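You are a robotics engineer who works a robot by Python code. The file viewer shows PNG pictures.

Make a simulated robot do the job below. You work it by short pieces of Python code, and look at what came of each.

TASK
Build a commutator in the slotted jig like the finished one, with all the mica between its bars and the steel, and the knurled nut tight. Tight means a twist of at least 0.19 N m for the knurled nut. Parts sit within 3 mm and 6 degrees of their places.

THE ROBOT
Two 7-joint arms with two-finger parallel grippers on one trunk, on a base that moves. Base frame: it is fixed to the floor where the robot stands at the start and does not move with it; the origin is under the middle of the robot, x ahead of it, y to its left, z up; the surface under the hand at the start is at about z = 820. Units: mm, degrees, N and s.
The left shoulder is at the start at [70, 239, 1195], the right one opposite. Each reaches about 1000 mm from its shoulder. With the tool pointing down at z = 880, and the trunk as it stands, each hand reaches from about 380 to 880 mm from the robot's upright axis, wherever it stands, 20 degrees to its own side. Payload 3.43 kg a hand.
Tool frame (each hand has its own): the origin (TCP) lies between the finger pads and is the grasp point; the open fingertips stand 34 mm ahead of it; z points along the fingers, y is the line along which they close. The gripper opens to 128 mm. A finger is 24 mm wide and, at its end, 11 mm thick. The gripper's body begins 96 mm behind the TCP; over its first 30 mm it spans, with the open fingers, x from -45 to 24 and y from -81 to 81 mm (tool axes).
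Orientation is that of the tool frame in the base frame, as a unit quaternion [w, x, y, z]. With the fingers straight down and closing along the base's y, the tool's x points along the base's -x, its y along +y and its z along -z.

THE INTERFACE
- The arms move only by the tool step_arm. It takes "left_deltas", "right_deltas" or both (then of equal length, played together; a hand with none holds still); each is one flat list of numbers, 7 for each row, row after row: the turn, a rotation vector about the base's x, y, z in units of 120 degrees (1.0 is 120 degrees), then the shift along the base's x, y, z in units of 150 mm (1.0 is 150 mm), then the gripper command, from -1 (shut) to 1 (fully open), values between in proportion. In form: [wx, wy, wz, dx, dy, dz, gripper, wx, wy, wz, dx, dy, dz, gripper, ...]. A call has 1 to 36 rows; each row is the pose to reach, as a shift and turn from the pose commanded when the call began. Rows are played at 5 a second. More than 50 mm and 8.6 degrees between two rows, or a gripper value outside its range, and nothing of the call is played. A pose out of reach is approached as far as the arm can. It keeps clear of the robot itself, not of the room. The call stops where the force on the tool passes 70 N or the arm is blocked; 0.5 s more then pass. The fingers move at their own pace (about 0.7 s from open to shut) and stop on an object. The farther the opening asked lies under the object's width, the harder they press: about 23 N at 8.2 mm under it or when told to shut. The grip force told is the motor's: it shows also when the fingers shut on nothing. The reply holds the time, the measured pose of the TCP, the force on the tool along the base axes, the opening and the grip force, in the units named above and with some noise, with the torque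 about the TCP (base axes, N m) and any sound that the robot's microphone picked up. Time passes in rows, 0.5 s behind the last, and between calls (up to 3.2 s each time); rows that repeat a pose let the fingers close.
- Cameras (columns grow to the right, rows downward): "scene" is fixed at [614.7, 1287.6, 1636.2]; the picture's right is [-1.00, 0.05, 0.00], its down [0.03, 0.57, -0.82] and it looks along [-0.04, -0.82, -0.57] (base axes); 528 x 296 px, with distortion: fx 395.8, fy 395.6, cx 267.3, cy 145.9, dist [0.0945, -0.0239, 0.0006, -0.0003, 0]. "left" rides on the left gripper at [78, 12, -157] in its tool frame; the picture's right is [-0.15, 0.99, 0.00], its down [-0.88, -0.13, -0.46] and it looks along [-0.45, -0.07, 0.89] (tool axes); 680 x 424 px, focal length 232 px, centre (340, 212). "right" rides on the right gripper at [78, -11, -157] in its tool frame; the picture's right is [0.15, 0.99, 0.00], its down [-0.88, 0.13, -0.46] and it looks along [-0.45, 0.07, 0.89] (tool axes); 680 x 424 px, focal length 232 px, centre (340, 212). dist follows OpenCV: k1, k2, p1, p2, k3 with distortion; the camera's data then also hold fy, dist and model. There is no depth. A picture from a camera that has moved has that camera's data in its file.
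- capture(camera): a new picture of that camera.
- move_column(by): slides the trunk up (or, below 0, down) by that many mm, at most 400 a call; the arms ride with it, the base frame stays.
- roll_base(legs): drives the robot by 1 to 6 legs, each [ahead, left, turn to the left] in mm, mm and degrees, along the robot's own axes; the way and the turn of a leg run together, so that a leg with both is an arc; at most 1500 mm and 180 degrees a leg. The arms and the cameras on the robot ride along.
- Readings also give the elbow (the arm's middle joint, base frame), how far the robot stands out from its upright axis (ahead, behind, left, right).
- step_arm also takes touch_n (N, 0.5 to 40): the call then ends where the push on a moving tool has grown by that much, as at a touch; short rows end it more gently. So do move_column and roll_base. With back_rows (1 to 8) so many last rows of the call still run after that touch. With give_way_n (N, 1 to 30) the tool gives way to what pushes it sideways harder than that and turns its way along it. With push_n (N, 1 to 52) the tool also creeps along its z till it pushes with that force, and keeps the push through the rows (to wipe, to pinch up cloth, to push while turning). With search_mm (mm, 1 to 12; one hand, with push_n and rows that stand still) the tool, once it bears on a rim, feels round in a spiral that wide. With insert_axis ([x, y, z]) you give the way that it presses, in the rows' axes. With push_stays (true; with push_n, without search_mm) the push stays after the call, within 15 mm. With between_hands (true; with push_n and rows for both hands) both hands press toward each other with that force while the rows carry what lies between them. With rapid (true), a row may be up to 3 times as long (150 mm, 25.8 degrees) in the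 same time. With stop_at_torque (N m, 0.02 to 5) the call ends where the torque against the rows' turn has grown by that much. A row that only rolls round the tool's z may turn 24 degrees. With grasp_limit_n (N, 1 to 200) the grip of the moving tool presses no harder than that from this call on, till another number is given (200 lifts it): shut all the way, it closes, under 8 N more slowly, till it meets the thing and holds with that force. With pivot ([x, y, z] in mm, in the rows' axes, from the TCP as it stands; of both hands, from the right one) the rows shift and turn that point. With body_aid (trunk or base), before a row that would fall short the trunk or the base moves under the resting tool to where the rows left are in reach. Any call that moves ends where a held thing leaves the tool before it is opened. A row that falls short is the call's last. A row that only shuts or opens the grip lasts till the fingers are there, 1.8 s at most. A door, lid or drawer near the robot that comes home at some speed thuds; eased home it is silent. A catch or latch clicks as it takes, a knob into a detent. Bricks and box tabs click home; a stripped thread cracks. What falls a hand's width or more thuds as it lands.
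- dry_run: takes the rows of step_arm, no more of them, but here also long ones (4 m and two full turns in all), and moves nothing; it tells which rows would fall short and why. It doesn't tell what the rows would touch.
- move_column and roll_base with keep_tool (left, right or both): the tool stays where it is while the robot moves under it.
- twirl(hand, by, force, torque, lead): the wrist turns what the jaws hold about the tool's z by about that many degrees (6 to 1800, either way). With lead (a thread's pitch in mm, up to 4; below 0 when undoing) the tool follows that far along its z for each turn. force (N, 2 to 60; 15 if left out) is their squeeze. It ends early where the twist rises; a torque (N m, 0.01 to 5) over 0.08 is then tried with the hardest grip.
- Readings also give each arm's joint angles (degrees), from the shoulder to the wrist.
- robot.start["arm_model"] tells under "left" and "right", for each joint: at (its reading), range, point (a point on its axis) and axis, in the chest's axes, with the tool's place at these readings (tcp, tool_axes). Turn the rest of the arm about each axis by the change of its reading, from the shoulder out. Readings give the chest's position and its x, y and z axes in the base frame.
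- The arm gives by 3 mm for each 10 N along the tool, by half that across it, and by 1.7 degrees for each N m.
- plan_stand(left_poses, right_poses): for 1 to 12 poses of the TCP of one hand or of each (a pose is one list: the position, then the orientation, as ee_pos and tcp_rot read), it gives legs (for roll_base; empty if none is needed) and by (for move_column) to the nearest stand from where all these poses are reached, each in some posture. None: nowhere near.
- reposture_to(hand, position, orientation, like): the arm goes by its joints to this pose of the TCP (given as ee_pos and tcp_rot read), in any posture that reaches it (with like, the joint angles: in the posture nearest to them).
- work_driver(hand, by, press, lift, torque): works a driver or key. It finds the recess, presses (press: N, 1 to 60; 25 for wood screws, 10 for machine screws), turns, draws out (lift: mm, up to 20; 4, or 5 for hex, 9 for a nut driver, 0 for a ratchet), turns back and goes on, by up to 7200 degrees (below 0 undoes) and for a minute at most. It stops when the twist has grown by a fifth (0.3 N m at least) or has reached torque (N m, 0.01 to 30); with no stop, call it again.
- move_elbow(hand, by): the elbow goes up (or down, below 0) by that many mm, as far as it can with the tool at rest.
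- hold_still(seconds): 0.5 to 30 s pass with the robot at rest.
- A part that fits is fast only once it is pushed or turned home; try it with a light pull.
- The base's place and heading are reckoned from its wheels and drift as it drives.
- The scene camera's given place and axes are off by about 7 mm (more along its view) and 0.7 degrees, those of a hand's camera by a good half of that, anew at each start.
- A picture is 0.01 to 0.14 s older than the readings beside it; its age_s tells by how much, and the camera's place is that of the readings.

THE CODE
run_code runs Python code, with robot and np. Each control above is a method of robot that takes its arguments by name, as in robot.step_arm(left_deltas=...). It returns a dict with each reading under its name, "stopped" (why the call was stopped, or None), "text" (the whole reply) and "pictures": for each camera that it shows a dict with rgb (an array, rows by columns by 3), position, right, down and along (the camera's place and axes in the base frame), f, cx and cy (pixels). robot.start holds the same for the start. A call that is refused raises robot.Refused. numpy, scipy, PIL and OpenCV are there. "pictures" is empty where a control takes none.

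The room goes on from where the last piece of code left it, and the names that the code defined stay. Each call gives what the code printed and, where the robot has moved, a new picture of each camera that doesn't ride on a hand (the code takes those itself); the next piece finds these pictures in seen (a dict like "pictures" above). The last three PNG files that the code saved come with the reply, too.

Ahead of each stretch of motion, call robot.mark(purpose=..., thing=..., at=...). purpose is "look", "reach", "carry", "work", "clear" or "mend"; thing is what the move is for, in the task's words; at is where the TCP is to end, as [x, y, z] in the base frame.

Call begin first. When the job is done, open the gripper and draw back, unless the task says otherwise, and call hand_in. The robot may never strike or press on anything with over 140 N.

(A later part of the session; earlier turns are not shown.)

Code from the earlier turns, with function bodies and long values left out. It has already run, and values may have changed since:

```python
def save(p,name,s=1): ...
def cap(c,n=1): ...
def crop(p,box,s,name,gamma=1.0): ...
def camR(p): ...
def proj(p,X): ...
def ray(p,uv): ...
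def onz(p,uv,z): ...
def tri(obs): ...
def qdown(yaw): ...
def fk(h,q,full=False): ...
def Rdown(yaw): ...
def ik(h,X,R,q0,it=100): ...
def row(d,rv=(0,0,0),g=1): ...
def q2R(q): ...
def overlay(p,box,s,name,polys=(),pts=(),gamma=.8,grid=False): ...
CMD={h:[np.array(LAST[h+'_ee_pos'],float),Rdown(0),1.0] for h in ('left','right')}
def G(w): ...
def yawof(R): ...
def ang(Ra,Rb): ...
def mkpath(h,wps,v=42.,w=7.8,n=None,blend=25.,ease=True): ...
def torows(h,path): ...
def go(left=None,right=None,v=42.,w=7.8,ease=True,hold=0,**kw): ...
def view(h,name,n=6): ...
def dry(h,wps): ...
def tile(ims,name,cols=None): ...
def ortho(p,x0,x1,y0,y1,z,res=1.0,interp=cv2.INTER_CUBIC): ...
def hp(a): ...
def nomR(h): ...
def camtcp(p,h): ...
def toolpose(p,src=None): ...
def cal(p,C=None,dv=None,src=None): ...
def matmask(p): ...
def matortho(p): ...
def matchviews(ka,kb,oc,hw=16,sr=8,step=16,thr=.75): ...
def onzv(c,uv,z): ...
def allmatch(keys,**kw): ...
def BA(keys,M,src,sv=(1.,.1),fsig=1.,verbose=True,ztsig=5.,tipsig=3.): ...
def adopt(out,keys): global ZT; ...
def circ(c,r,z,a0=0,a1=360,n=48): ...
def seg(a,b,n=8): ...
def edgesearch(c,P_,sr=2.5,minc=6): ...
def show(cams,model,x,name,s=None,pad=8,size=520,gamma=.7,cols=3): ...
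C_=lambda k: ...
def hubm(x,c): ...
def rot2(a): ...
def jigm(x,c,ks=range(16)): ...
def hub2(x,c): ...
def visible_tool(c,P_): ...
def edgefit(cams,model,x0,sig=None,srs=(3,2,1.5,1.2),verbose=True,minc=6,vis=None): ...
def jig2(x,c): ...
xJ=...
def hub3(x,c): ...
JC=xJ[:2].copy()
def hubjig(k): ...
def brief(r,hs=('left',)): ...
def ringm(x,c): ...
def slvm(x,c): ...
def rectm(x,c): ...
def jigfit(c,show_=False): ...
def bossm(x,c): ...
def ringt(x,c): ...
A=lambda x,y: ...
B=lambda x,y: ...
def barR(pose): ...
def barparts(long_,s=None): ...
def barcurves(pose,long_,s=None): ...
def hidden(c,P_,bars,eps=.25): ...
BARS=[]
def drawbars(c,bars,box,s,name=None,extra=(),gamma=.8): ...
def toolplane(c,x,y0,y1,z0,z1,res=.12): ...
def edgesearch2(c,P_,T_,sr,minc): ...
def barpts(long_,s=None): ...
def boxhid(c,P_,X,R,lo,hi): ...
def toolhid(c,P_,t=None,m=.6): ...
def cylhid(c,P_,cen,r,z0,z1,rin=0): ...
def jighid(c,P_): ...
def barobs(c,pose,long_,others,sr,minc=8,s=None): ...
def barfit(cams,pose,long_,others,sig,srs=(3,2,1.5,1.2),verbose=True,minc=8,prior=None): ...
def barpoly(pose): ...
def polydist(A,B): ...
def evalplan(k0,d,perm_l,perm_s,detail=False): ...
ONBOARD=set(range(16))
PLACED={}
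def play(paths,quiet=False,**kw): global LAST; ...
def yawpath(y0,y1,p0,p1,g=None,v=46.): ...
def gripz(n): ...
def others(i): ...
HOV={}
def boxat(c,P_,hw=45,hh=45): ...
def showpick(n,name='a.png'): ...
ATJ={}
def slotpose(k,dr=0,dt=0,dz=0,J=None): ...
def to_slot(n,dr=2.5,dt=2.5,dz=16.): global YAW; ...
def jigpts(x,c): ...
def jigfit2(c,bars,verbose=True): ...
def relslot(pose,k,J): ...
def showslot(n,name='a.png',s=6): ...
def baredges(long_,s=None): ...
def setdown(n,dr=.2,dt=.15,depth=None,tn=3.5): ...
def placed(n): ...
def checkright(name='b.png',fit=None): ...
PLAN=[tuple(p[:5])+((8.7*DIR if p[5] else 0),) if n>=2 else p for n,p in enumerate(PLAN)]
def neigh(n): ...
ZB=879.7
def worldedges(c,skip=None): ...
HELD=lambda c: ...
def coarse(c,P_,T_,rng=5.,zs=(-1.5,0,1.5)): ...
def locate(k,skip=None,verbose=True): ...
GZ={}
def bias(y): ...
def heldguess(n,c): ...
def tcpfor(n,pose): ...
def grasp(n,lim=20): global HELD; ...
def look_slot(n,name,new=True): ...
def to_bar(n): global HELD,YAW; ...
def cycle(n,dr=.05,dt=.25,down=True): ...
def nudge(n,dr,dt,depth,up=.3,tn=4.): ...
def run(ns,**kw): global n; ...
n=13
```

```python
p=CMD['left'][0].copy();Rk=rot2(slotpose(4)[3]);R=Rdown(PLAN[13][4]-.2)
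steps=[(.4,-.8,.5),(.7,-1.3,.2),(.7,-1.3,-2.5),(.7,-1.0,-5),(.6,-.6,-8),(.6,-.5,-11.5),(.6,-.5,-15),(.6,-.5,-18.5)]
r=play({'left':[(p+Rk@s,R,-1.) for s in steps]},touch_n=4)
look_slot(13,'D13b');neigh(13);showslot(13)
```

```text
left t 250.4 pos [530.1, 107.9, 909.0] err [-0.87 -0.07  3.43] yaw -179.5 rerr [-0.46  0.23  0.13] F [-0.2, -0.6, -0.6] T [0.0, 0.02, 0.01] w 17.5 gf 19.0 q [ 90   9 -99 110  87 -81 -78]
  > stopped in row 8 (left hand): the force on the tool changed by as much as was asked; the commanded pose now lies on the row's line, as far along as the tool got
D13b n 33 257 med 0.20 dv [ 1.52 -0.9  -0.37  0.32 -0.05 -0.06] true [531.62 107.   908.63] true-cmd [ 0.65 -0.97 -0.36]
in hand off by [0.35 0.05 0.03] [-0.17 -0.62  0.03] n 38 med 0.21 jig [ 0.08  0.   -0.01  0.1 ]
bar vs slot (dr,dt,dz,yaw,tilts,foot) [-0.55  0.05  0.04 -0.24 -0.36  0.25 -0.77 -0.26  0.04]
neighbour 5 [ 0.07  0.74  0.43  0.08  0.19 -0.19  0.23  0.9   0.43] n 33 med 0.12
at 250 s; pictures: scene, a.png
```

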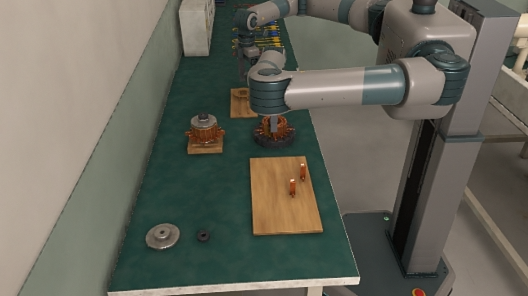

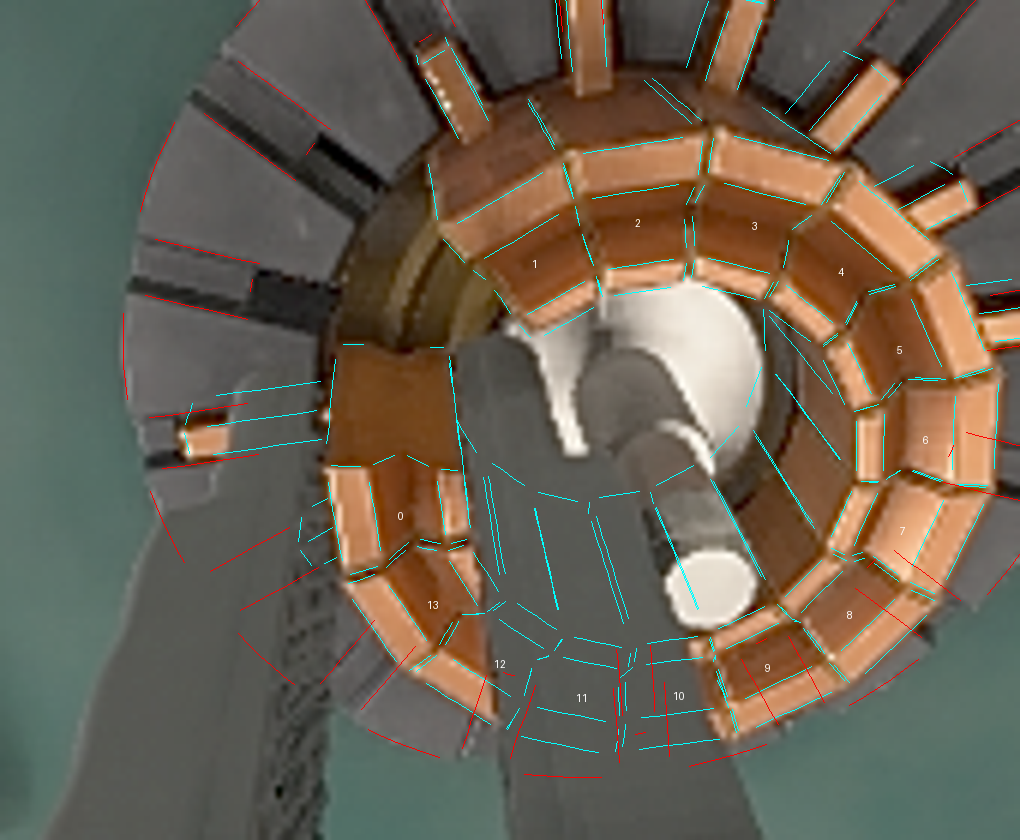

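```python
def gripz(n): return 20. if n<14 else 27.6
def grasp2(n,lim=20):
    global HELD
    i,k,m,yp,ys,off=PLAN[n];c,x=HOV[n]
    want=x[:3]+rot2(x[3])@[0,off,0];want[2]=ZB+gripz(n)
    p=CMD['left'][0]+(want-c['X']);dy=(x[3]+m-yawof(c['R'])+180)%360-180
    R=rot2(np.clip(dy,-3,3))@CMD['left'][1];p0=CMD['left'][0];g=CMD['left'][2]
    r=play({'left':[(np.r_[p[:2],p0[2]+(p[2]-p0[2])*s],R,g) for s in(.3,.75,1)]},quiet=True)
    view('left','Q%d'%n,3);cq=locate('Q%d'%n,i);e=want-cq['X'];print('left to go',e)
    p=p+e*(np.abs(e)>.5)
    r=play({'left':([(p,R,g)] if np.abs(e).max()>.5 else [])+[(p,R,-1.)]*2},grasp_limit_n=lim,quiet=True)
    view('left','G%d'%n,3);cg=locate('G%d'%n,i,False);d=rot2(x[3]).T@(cg['X']-x[:3]);GZ[n]=(d[1],d[2]);print('gripped at',d,'w',r['left_width'],'F',r['left_force'])
    ONBOARD.discard(i);HELD=lambda c:[(heldguess(n,c),BARS[i][1])]
    assert 16<r['left_width']<19.5,'grip width'
n=14
try:
    placed(13);to_bar(14);c,x=HOV[14];assert np.abs((x-BARS[PLAN[14][0]][0])[:2]).max()<1.5
    grasp2(14);to_slot(14,dr=2.5,dt=2.,dz=16);neigh(14)
finally:
    showpick(n,'b.png')
    if n in ATJ: showslot(n)
```

```text
P14 n 4 218 med 0.15 dv [ 2.6  -0.33  1.83  0.31 -0.04 -0.09] true [451.8  323.67 926.03] true-cmd [-0.22 -0.35  0.33]
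bar 0 moved [-0.17 -0.51  0.    0.78] n 105 med 0.20
Q14 n 6 210 med 0.15 dv [ 1.67 -0.27  1.06  0.26  0.   -0.07] true [454.57 323.53 908.36] true-cmd [ 0.61 -0.46  1.39]
left to go [-0.82  0.11 -1.06]
gripped at [-1.08 -0.6  26.82] w 17.8 F [-0.1, -0.3, 0.0]
left t 259.2 pos [538.5, 105.2, 932.5] err [-0.79 -1.48  0.61] yaw 158.2 rerr [-0.25  0.52  0.18] F [0.5, -0.4, -0.4] T [-0.02, 0.01, 0.03] w 17.8 gf 18.3 q [  92    9  -97  108   90  -82 -102]
S14 n 73 259 med 0.21 dv [ 1.36 -1.21 -0.88  0.17 -0.08 -0.14] true [539.86 103.99 931.62] true-cmd [ 0.57 -2.69 -0.27]
in hand off by [0.33 0.06 0.14] [-0.   -0.62 -0.05] n 54 med 0.29 jig [ 0.09  0.   -0.04 -0.17]
bar vs slot (dr,dt,dz,yaw,tilts,foot) [-0.21 -1.43 16.05  0.22 -0.21  0.24 -0.42 -1.62 16.05]
neighbour 4 [-1.    0.94  0.2  -0.07  0.04 -0.12 -0.89  0.98  0.2 ] n 14 med 0.22
at 259 s; pictures: scene, b.png, a.png
```

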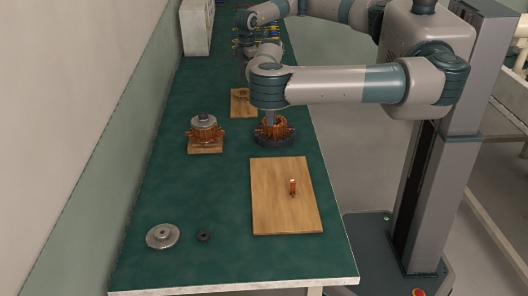

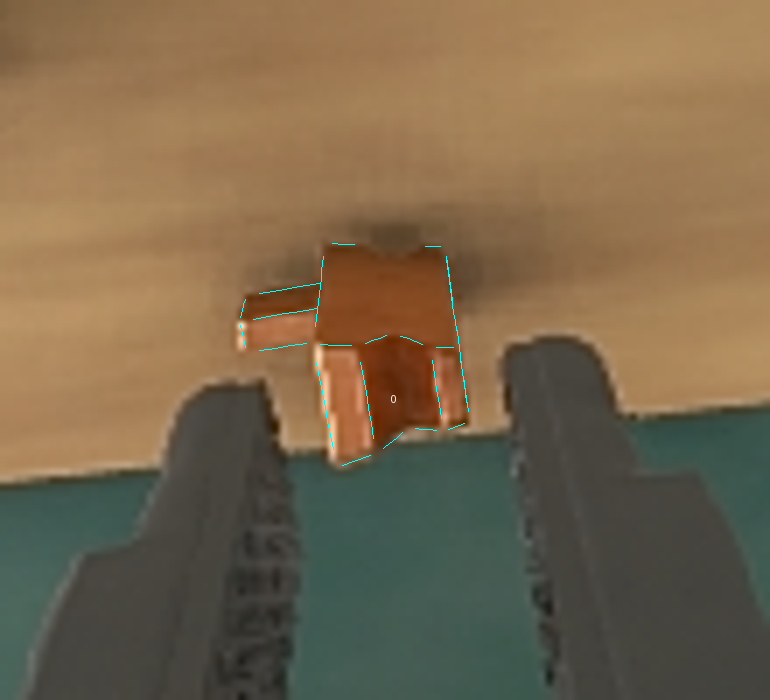

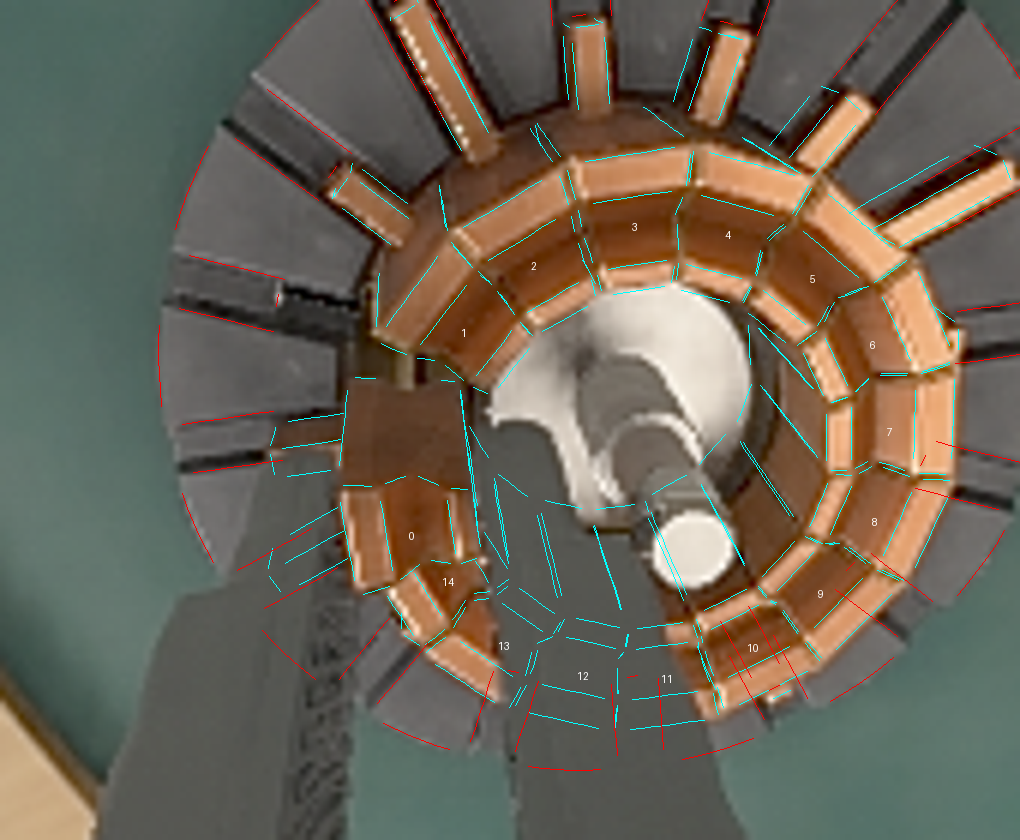

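```python
rel=setdown(14,dr=0,dt=-.6,depth=12,tn=3);showslot(14)
```

```text
left t 261.0 pos [538.1, 105.3, 923.7] err [ 0.68 -2.52  3.81] yaw 158.2 rerr [-0.25  0.52  0.41] F [0.4, 0.8, -0.2] T [-0.04, -0.02, -0.03] w 17.8 gf 18.8 q [  92    9  -98  109   90  -82 -102]
  > stopped in row 5 (left hand): the force on the tool changed by as much as was asked; the commanded pose now lies on the row's line, as far along as the tool got
D14 n 68 260 med 0.22 dv [ 0.24  1.05 -0.42  0.18 -0.1  -0.07] true [538.34 106.35 923.28] true-cmd [ 0.92 -1.47 -0.4 ]
in hand off by [0.32 0.19 0.05] [ 0.06 -0.81 -0.07] n 52 med 0.18 jig [ 0.04  0.02 -0.05 -0.17]
bar vs slot (dr,dt,dz,yaw,tilts,foot) [ 1.37  0.94  7.62  0.28 -0.41  0.28  1.13  0.58  7.62]
at 261 s; pictures: scene, a.png
```

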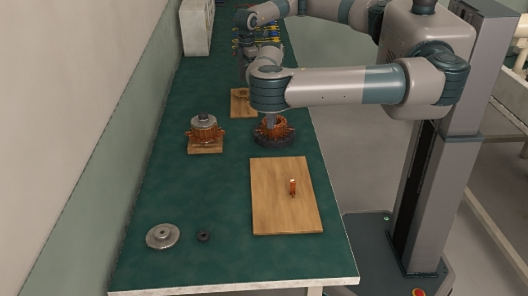

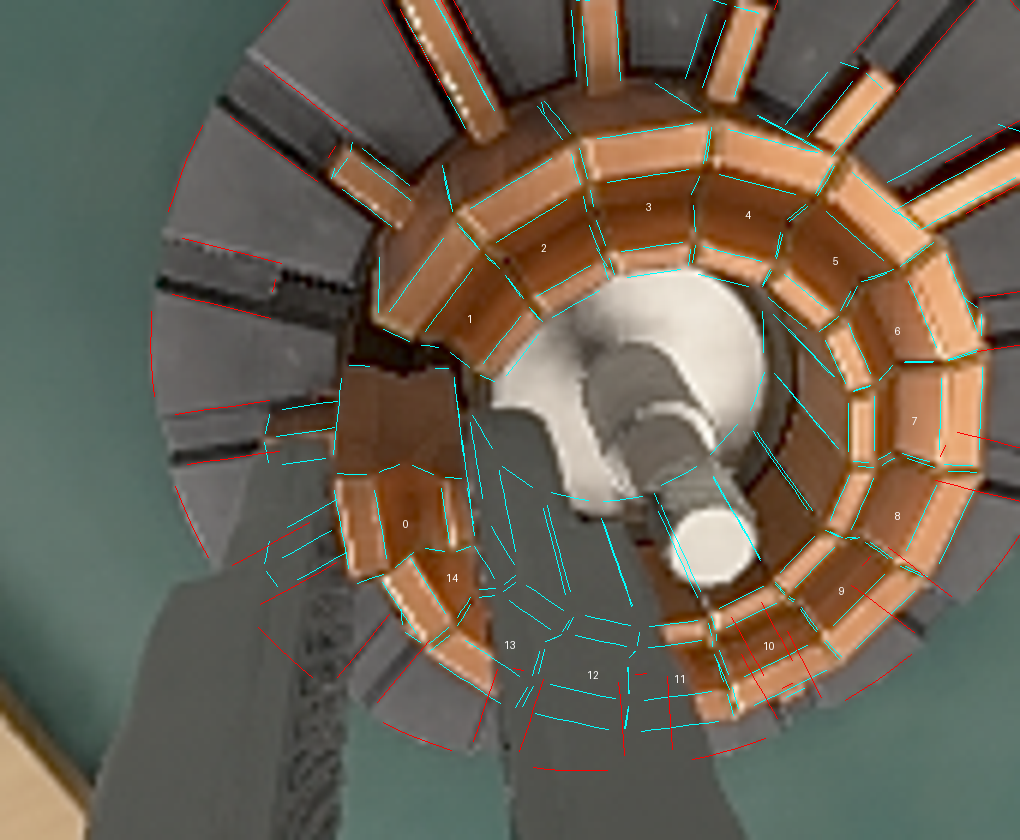

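```python
p=CMD['left'][0].copy();Rk=rot2(slotpose(3)[3]);R=Rdown(PLAN[14][4]-.3)
steps=[(-.7,0,.7),(-1.3,0,.6),(-1.3,0,-.5),(-1.3,0,-2)]
r=play({'left':[(p+Rk@s,R,-1.) for s in steps]},touch_n=2.5)
look_slot(14,'D14b');showslot(14)
```

```text
left t 262.5 pos [536.8, 106.0, 923.4] err [-0.14 -0.61  1.71] yaw 157.7 rerr [-0.25  0.52  0.01] F [-1.3, 0.3, -0.3] T [-0.04, 0.01, 0.0] w 17.8 gf 19.0 q [  92    9  -98  109   90  -82 -103]
  > stopped in row 4 (left hand): the force on the tool changed by as much as was asked; the commanded pose now lies on the row's line, as far along as the tool got
D14b n 68 265 med 0.20 dv [ 1.14 -0.53 -0.09  0.16 -0.08 -0.04] true [537.94 105.47 923.31] true-cmd [ 1.01 -1.14 -0.1 ]
in hand off by [0.38 0.2  0.11] [ 0.07 -0.86 -0.15] n 51 med 0.19 jig [ 0.06  0.04 -0.08 -0.14]
bar vs slot (dr,dt,dz,yaw,tilts,foot) [ 0.46  1.03  7.67 -0.17 -0.43  0.18  0.3   0.66  7.67]
at 262 s; pictures: scene, a.png
```

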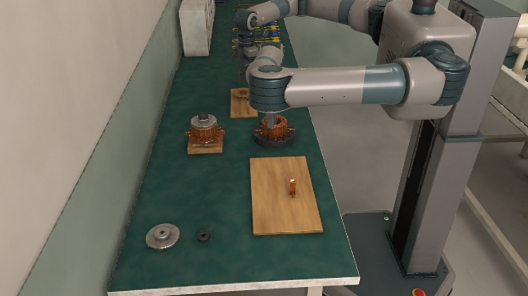

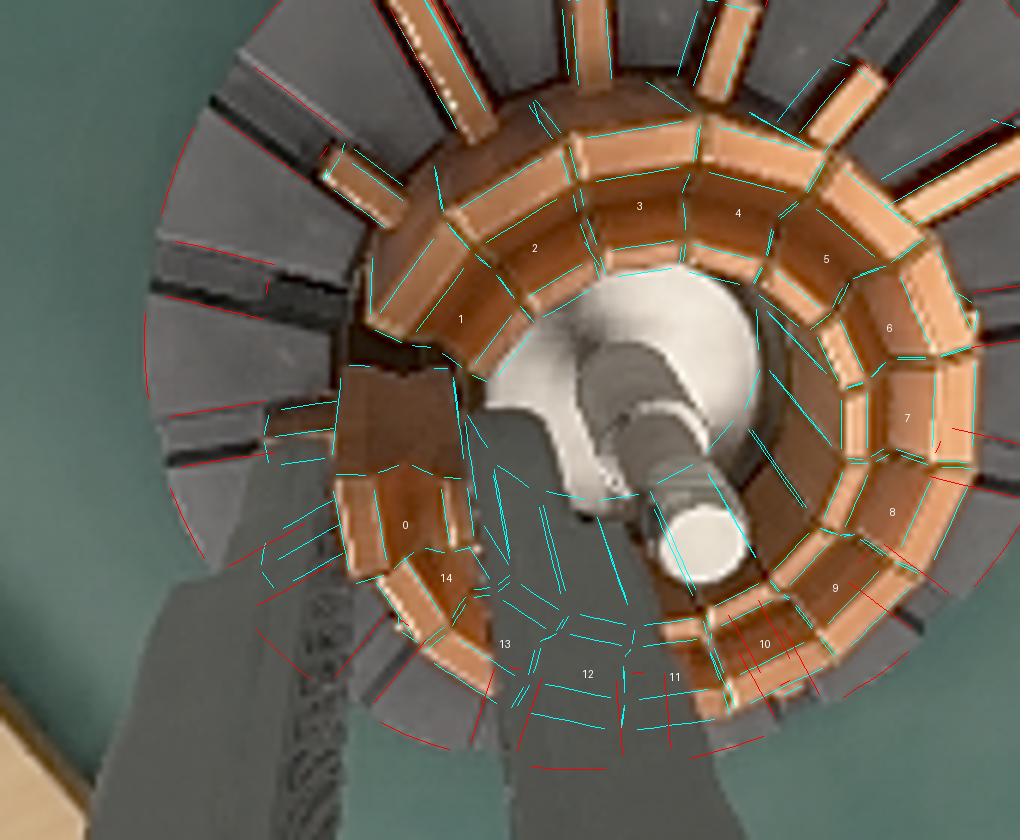

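```python
p=CMD['left'][0].copy()+Rk@[-.2,0,.4]
robot.mark(purpose='clear',thing='bar',at=[float(v) for v in p])
r=play({'left':[(p,R,-1.),(p,R,G(23)),(p,R,G(23))]})
HELD=lambda c:[(np.r_[slotpose(3),0,0],0)]
def fitplaced(name,ks,zs=1.5):
    c=C_(name);J=jigfit2(c,list(PLACED.values()),False);d=np.r_[J[:2]-xJ[:2],J[3]-xJ[3],0,0,0]
    for k in ks:
        pose,l=PLACED[k];y=barfit([c],pose+d,l,[(v[0]+d,v[1]) for kk,v in PLACED.items() if kk!=k],[1,1,zs,1.5,.7,.7],srs=(2,1.3,1.2),minc=6,verbose=False)
        print('slot',k,relslot(y,k,J)[:6],'n',barfit.n,'med %.2f'%barfit.med)
        if barfit.n>35: PLACED[k]=(y-d,l)
    return drawbars(c,[(v[0]+d,v[1]) for v in PLACED.values()],boxat(c,np.r_[JC,875],85,70),6,'a.png',gamma=.6)
PLACED[3]=(np.r_[slotpose(3),0,0],0)
view('left','E14',4);locate('E14');fitplaced('E14',[3,4,1,0])
```

```text
left t 263.4 pos [535.0, 105.3, 923.6] err [-1.86 -1.13 -0.21] yaw 157.7 rerr [-0.11  0.61  0.01] F [-0.9, -0.4, 0.1] T [-0.01, 0.0, -0.02] w 22.6 gf 0.1 q [  92    9  -98  109   90  -82 -103]
E14 n 68 262 med 0.20 dv [ 1.87  0.36 -0.12  0.16 -0.07 -0.07] true [536.87 105.66 923.48] true-cmd [ 0.01 -0.76 -0.33]
slot 3 [-0.22  0.12 -1.08  2.29 -0.5  -0.25] n 77 med 0.18
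slot 4 [-0.52  0.65  0.94 -0.45 -0.29 -0.09] n 41 med 0.18
slot 1 [-0.07 -0.67  2.47 -1.1   0.61 -0.58] n 77 med 0.21
slot 0 [ 0.15 -0.42  1.66  0.66 -0.71 -0.6 ] n 65 med 0.27
at 263 s; pictures: scene, a.png
```

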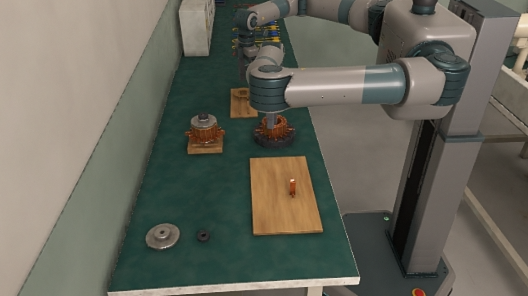

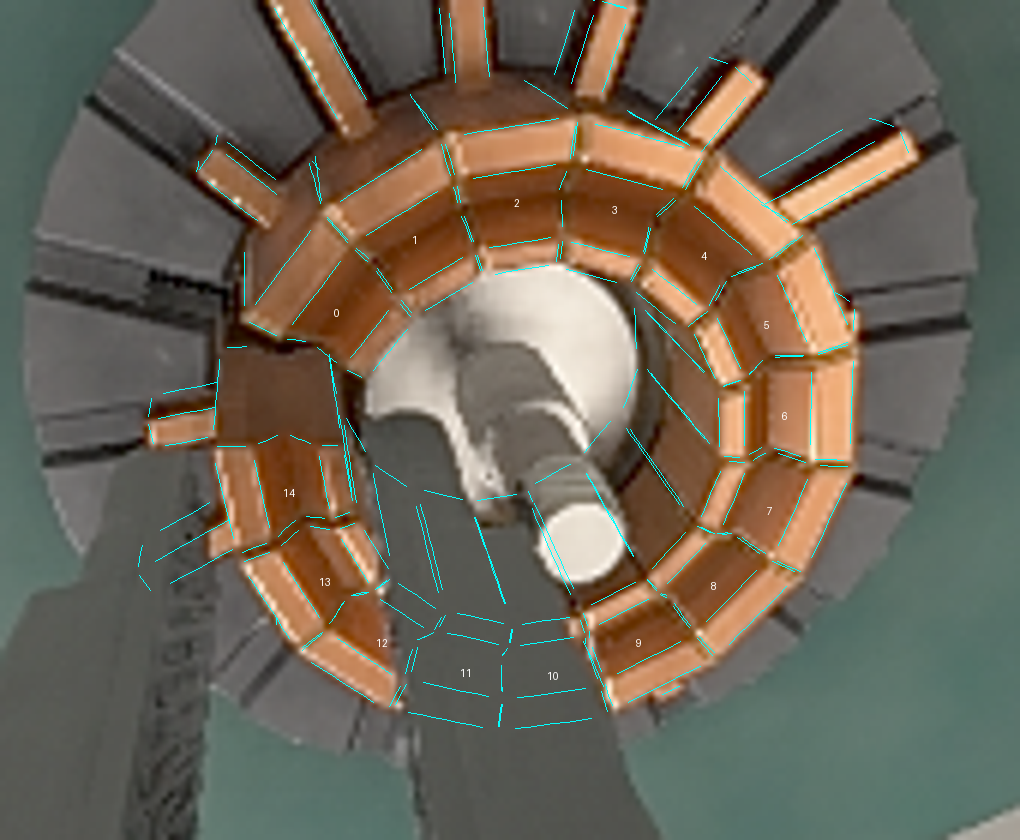

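```python
for k in(3,4,1,0): PLACED[k]=(np.r_[slotpose(k),0,0],PLACED[k][1])
fitplaced('E14',[3,4,1,0],.15)
n=15
try:
    to_bar(15);c,x=HOV[15];assert np.abs((x-BARS[PLAN[15][0]][0])[:2]).max()<1.5
    grasp2(15);to_slot(15,dr=18,dt=0.,dz=16)
finally:
    showpick(n,'b.png')
    if n in ATJ: showslot(n)
```

```text
slot 3 [-0.3  -0.21 -0.    2.1  -0.38  0.38] n 72 med 0.20
slot 4 [-0.32  0.95  0.01 -0.43 -0.29 -0.17] n 38 med 0.18
slot 1 [-0.43 -0.13  0.04 -0.15  0.11 -1.05] n 63 med 0.21
slot 0 [-0.16 -0.23  0.04  0.21 -0.8  -0.98] n 76 med 0.25
P15 n 4 105 med 0.10 dv [ 2.46 -0.64  1.07  0.04 -0.07 -0.01] true [493.86 399.86 926.27] true-cmd [2.01 1.94 0.57]
bar 3 moved [-0.17  0.07  0.01  1.09] n 103 med 0.19
Q15 n 6 102 med 0.11 dv [ 1.34 -0.94  1.1   0.11 -0.1   0.01] true [493.54 395.86 908.7 ] true-cmd [ 1.96 -0.29  1.98]
left to go [ 0.05  2.23 -1.4 ]
gripped at [ 0.6   0.45 26.91] w 17.7 F [0.0, 0.7, 2.9]
left t 271.8 pos [558.6, 108.6, 932.4] err [-1.25 -2.6   0.42] yaw 135.6 rerr [-0.19  0.45  0.06] F [0.1, -0.1, -1.7] T [-0.03, -0.03, 0.01] w 17.7 gf 18.9 q [  93   10  -96  106   91  -83 -128]
S15 n 63 217 med 0.20 dv [ 0.89  0.69  0.21  0.03 -0.11 -0.08] true [559.49 109.29 932.61] true-cmd [-0.36 -1.91  0.63]
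in hand off by [0.23 0.18 0.01] [ 0.16 -0.44 -0.08] n 50 med 0.19 jig [ 0.    0.02 -0.01 -0.16]
bar vs slot (dr,dt,dz,yaw,tilts,foot) [15.47  0.6  16.8   0.43 -0.18  0.3  15.21  0.45 16.8 ]
at 272 s; pictures: scene, b.png, a.png
```

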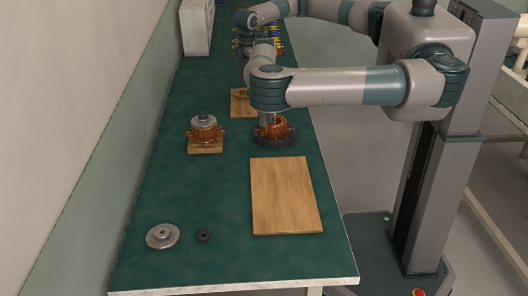

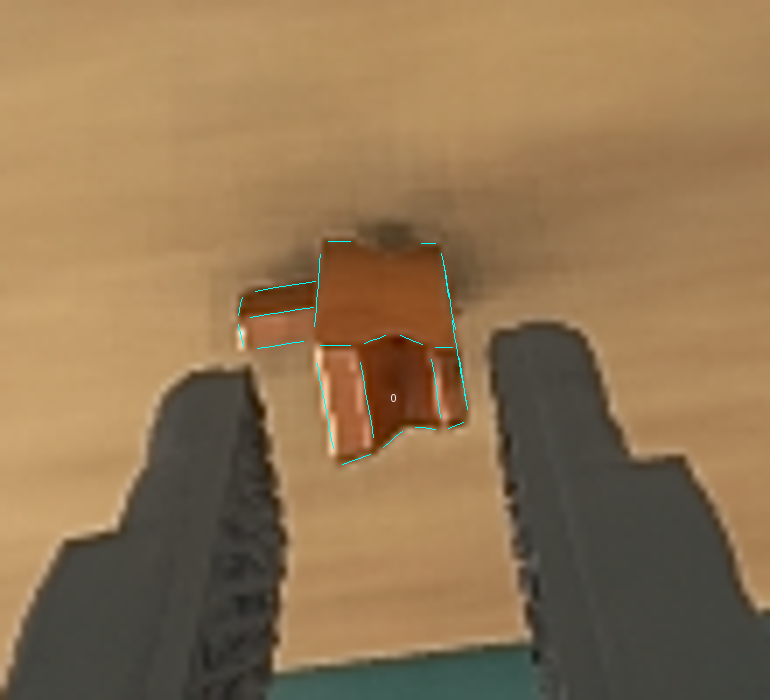

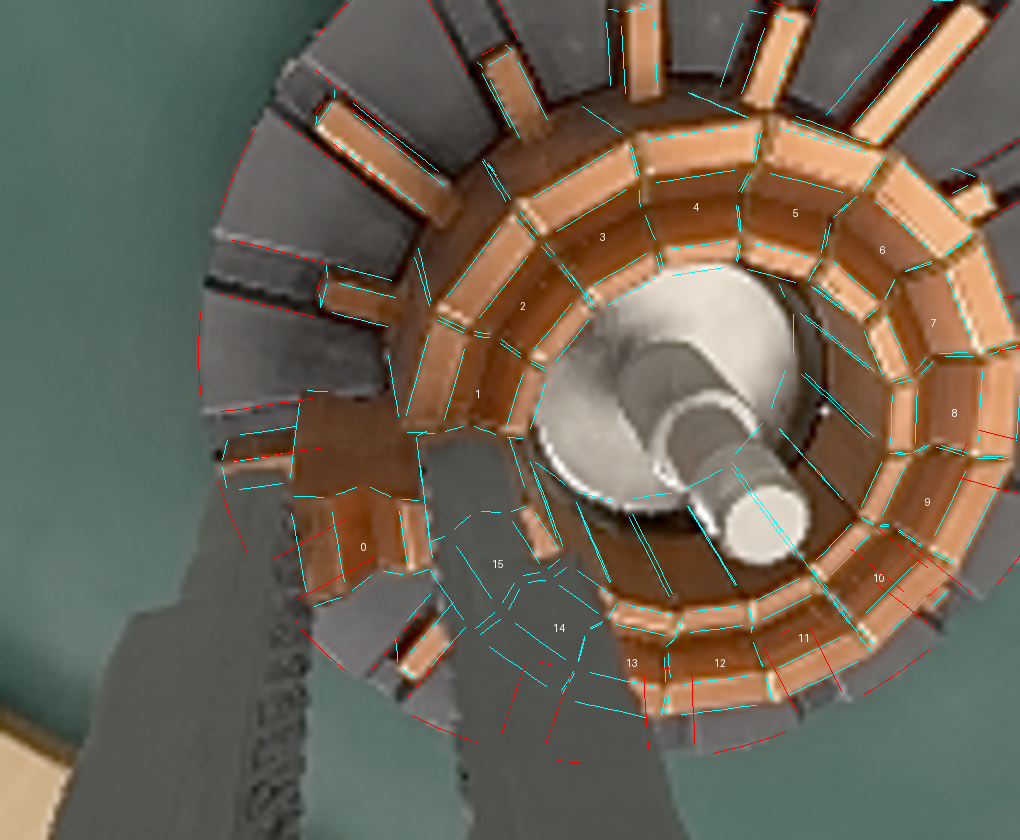

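```python
p=CMD['left'][0].copy();Rk=rot2(slotpose(2)[3]);R=rot2(-.4)@CMD['left'][1]
steps=[(-3,0,-1),(-7,0,-2),(-10.5,0,-3),(-12.5,0,-3.5),(-13.7,0,-3.8)]
r=play({'left':[(p+Rk@s,R,-1.) for s in steps]},touch_n=3)
look_slot(15,'S15b');showslot(15)
```

```text
left t 273.2 pos [549.0, 100.6, 929.4] err [-1.25 -0.82  1.22] yaw 135.2 rerr [-0.19  0.45  0.1 ] F [0.3, -0.3, -0.1] T [-0.02, -0.04, -0.01] w 17.7 gf 19.1 q [  92    8  -97  106   91  -83 -127]
S15b n 76 224 med 0.21 dv [ 1.38 -0.65 -1.01  0.1  -0.06  0.02] true [550.38  99.95 928.39] true-cmd [ 0.13 -1.47  0.21]
in hand off by [0.25 0.2  0.05] [ 0.09 -0.51 -0.08] n 49 med 0.20 jig [-0.05 -0.    0.   -0.22]
bar vs slot (dr,dt,dz,yaw,tilts,foot) [ 2.51  0.55 12.68 -0.14 -0.22  0.28  2.26  0.36 12.68]
at 273 s; pictures: scene, a.png
```

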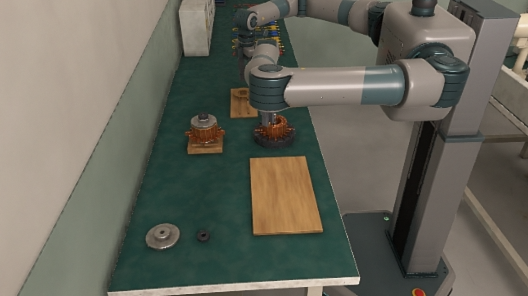

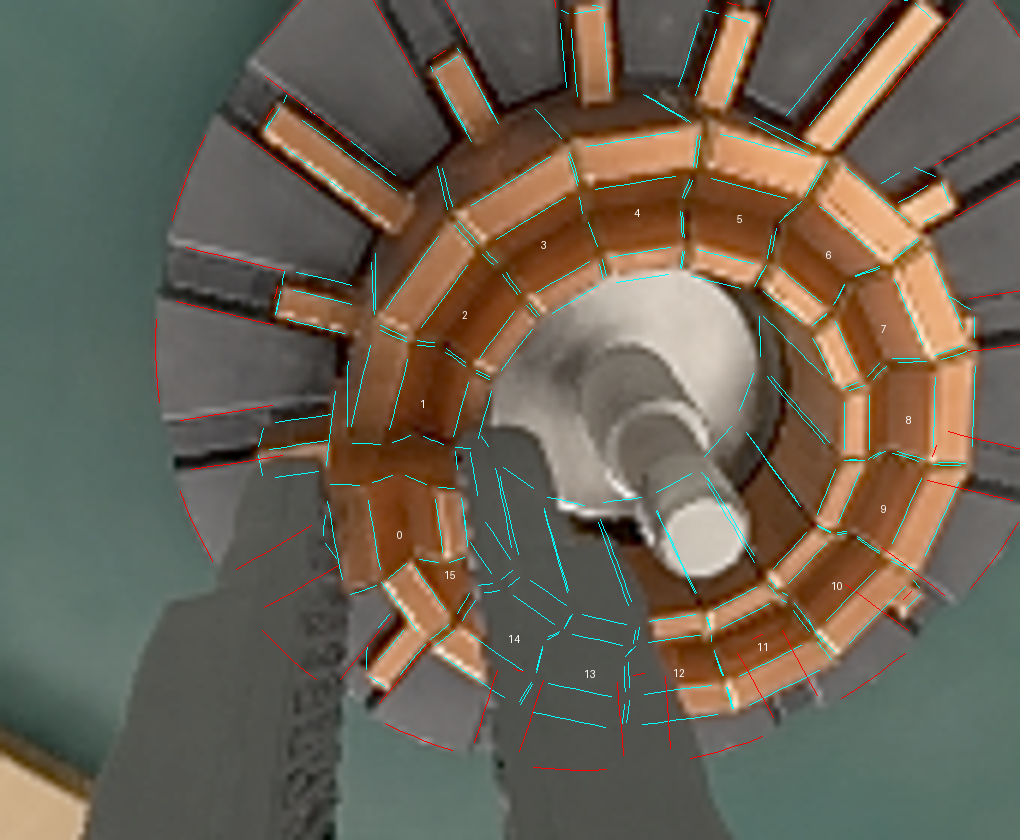

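```python
p=CMD['left'][0].copy();R=CMD['left'][1]
steps=[(-1.2,0,-.5),(-2.1,0,-1.2),(-2.4,0,-3),(-2.4,0,-5.2),(-2.4,0,-7.5)]
r=play({'left':[(p+Rk@s,R,-1.) for s in steps]},touch_n=3.5)
look_slot(15,'D15');showslot(15)
```

```text
left t 275.0 pos [547.4, 99.7, 923.7] err [-1.17 -0.01  3.02] yaw 135.2 rerr [-0.14  0.55  0.1 ] F [-0.2, -0.5, 0.0] T [-0.03, 0.0, 0.0] w 17.7 gf 19.0 q [  92    8  -97  106   90  -83 -127]
  > stopped in row 5 (left hand): the force on the tool changed by as much as was asked; the commanded pose now lies on the row's line, as far along as the tool got
D15 n 71 217 med 0.20 dv [ 1.16 -1.01 -0.42  0.2  -0.01 -0.03] true [548.56  98.69 923.28] true-cmd [-0.01 -1.02 -0.43]
in hand off by [0.13 0.21 0.06] [ 0.01 -0.21 -0.05] n 36 med 0.15 jig [-0.05 -0.01 -0.03 -0.31]
bar vs slot (dr,dt,dz,yaw,tilts,foot) [ 0.18  1.02  7.66 -0.21  0.1   0.38 -0.14  1.11  7.66]
at 275 s; pictures: scene, a.png
```

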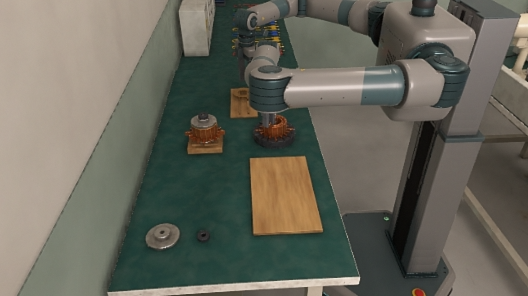

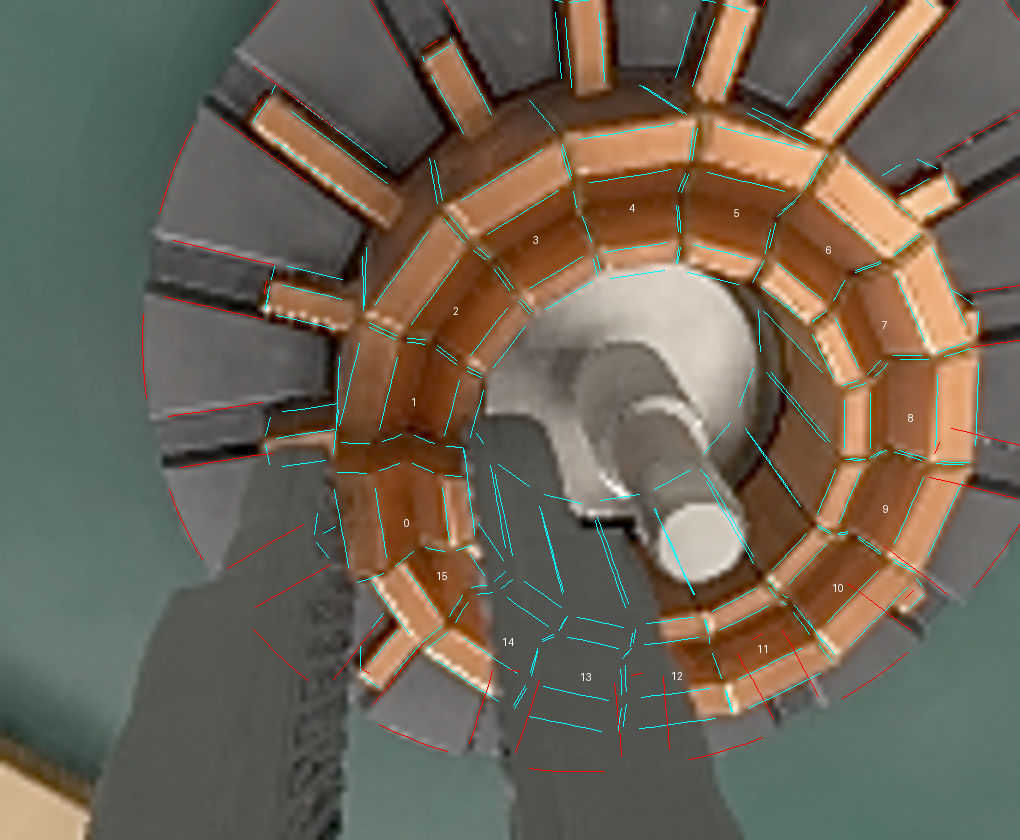

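```python
p=CMD['left'][0].copy()+Rk@[0,-.2,.4]
robot.mark(purpose='clear',thing='bar',at=[float(v) for v in p])
r=play({'left':[(p,R,-1.),(p,R,G(23)),(p,R,G(23))]})
HELD=lambda c:[]
PLACED[2]=(np.r_[slotpose(2),0,0],0)
view('left','E15',4);locate('E15');fitplaced('E15',[2,3,1,0],.3);checkright()
```

```text
left t 275.8 pos [547.6, 99.8, 923.8] err [-1.11  0.23 -0.32] yaw 135.2 rerr [-0.14  0.55  0.1 ] F [-0.1, 0.2, 0.0] T [0.03, 0.0, 0.0] w 22.7 gf 0.0 q [  92    8  -97  106   90  -83 -127]
E15 n 73 216 med 0.21 dv [ 1.1  -0.93 -0.45  0.17 -0.04 -0.03] true [548.7   98.87 923.35] true-cmd [-0.01 -0.69 -0.77]
slot 2 [-0.31 -0.18 -0.07 -0.13  0.15  0.16] n 35 med 0.13
slot 3 [-0.44  0.78 -0.    0.78 -1.    0.1 ] n 36 med 0.19
slot 1 [-0.06 -0.95  0.1   0.93  0.94 -1.23] n 67 med 0.17
slot 0 [ 0.09 -0.24  0.03 -0.48  0.65 -1.45] n 62 med 0.24
at 276 s; pictures: scene, a.png, b.png
```

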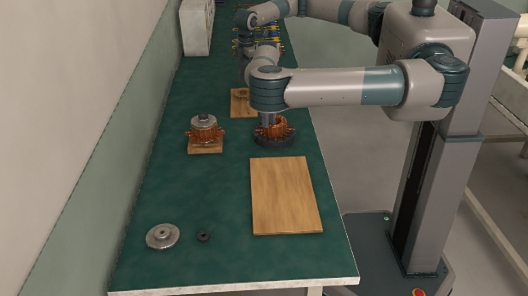

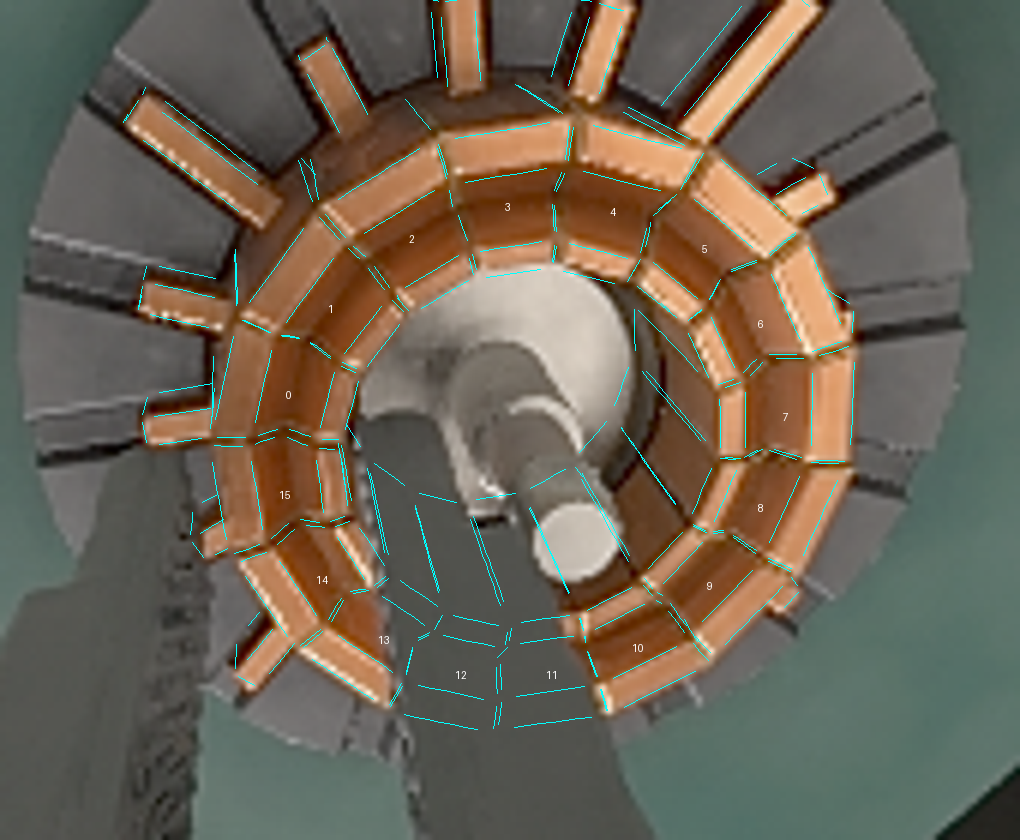

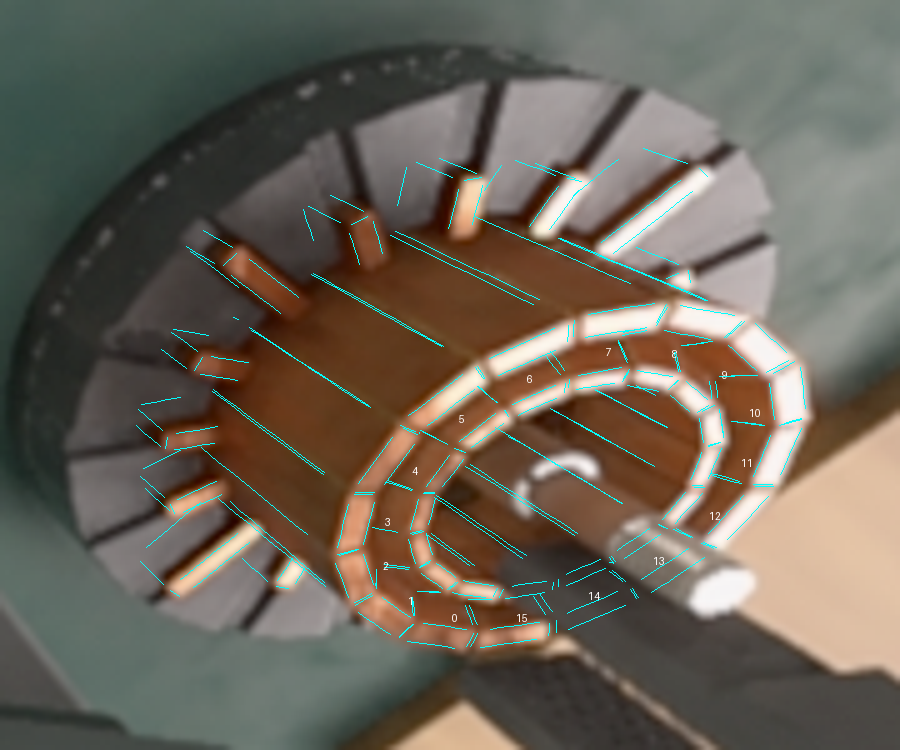

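```python
print('wall',[onz(C_('L3'),(u/2,v/2),820) for u,v in[(1075,445),(650,497),(300,545)]])
def capm(x,c):
    cx,cy,r1,z1,r2,z2,r3=x
    a=np.degrees(np.arctan2(c['position'][1]-cy,c['position'][0]-cx))
    return [circ((cx,cy),r1,z1,a+100,a+260,30),circ((cx,cy),r1,z1,a-80,a+80,30),circ((cx,cy),r2,z2,a-100,a+100,20),circ((cx,cy),r2,z2,a+110,a+250,14),circ((cx,cy),r3,z2,a-100,a+100,12),circ((cx,cy),r3,z2,a+110,a+250,8)]
cams=[C_(k) for k in('L3','L4','L5','R1','R2','L16')]
xc=edgefit(cams,capm,[857.6,543.9,44,826,20,839,6],sig=[2,2,2,3,2,3,1],srs=(3,2,1.5,1.2),vis=lambda c,P_:~toolhid(c,P_));i1=show(cams,capm,xc,None,size=420)
def nutm(x,c):
    cx,cy,r,z,r3,zb=x
    a=np.degrees(np.arctan2(c['position'][1]-cy,c['position'][0]-cx))
    return [circ((cx,cy),r,z,a+100,a+260,20),circ((cx,cy),r,zb,a-70,a+70,16),circ((cx,cy),r3,z,a-100,a+100,12)]
cams=[C_(k) for k in('L3','L4','L5','L14','R2','L16')]
xn=edgefit(cams,nutm,[749.2,553.1,16,830,6,820],sig=[2,2,2,3,1,.3],srs=(3,2,1.5,1.2),vis=lambda c,P_:~toolhid(c,P_));i2=show(cams,nutm,xn,None,size=420)
tile(i1,'a.png',3);tile(i2,'b.png',3)
def modm(x,c):
    cx,cy,zn,zc,zb=x
    a=np.degrees(np.arctan2(c['position'][1]-cy,c['position'][0]-cx))
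    return [circ((cx,cy),xn[2],zn,a+100,a+260,20),circ((cx,cy),xn[4],zn,a-100,a+100,12),circ((cx,cy),xc[2],zc,a+100,a+260,30),circ((cx,cy),xc[2],zc,a-80,a+80,30),circ((cx,cy),xc[4],zb,a-80,a+80,20)]
cams=[C_(k) for k in('L2','L3','L4','R1')]
xm=edgefit(cams,modm,[773.8,101.8,942,918,930],sig=[2,2,4,4,4],srs=(4,3,2,1.5,1.2),vis=lambda c,P_:~toolhid(c,P_));show(cams,modm,xm,'c.png',size=600,cols=2)
```

```text
wall [array([958.5 , 696.44, 820.  ]), array([958.71, 312.86, 820.  ]), array([965.22, -49.78, 820.  ])]
[857.16 542.77  44.21 826.7   19.98 838.73   5.78] sd [0.09 0.11 0.04 0.15 0.04 0.16 0.07] med 0.17
[748.93 551.39  16.21 831.69   6.19 820.64] sd [0.05 0.09 0.06 0.13 0.07 0.13] med 0.21
[774.25 104.37 943.43 919.   933.12] sd [0.05 0.1  0.1  0.1  0.11] med 0.21
at 276 s; pictures: a.png, b.png, c.png
```

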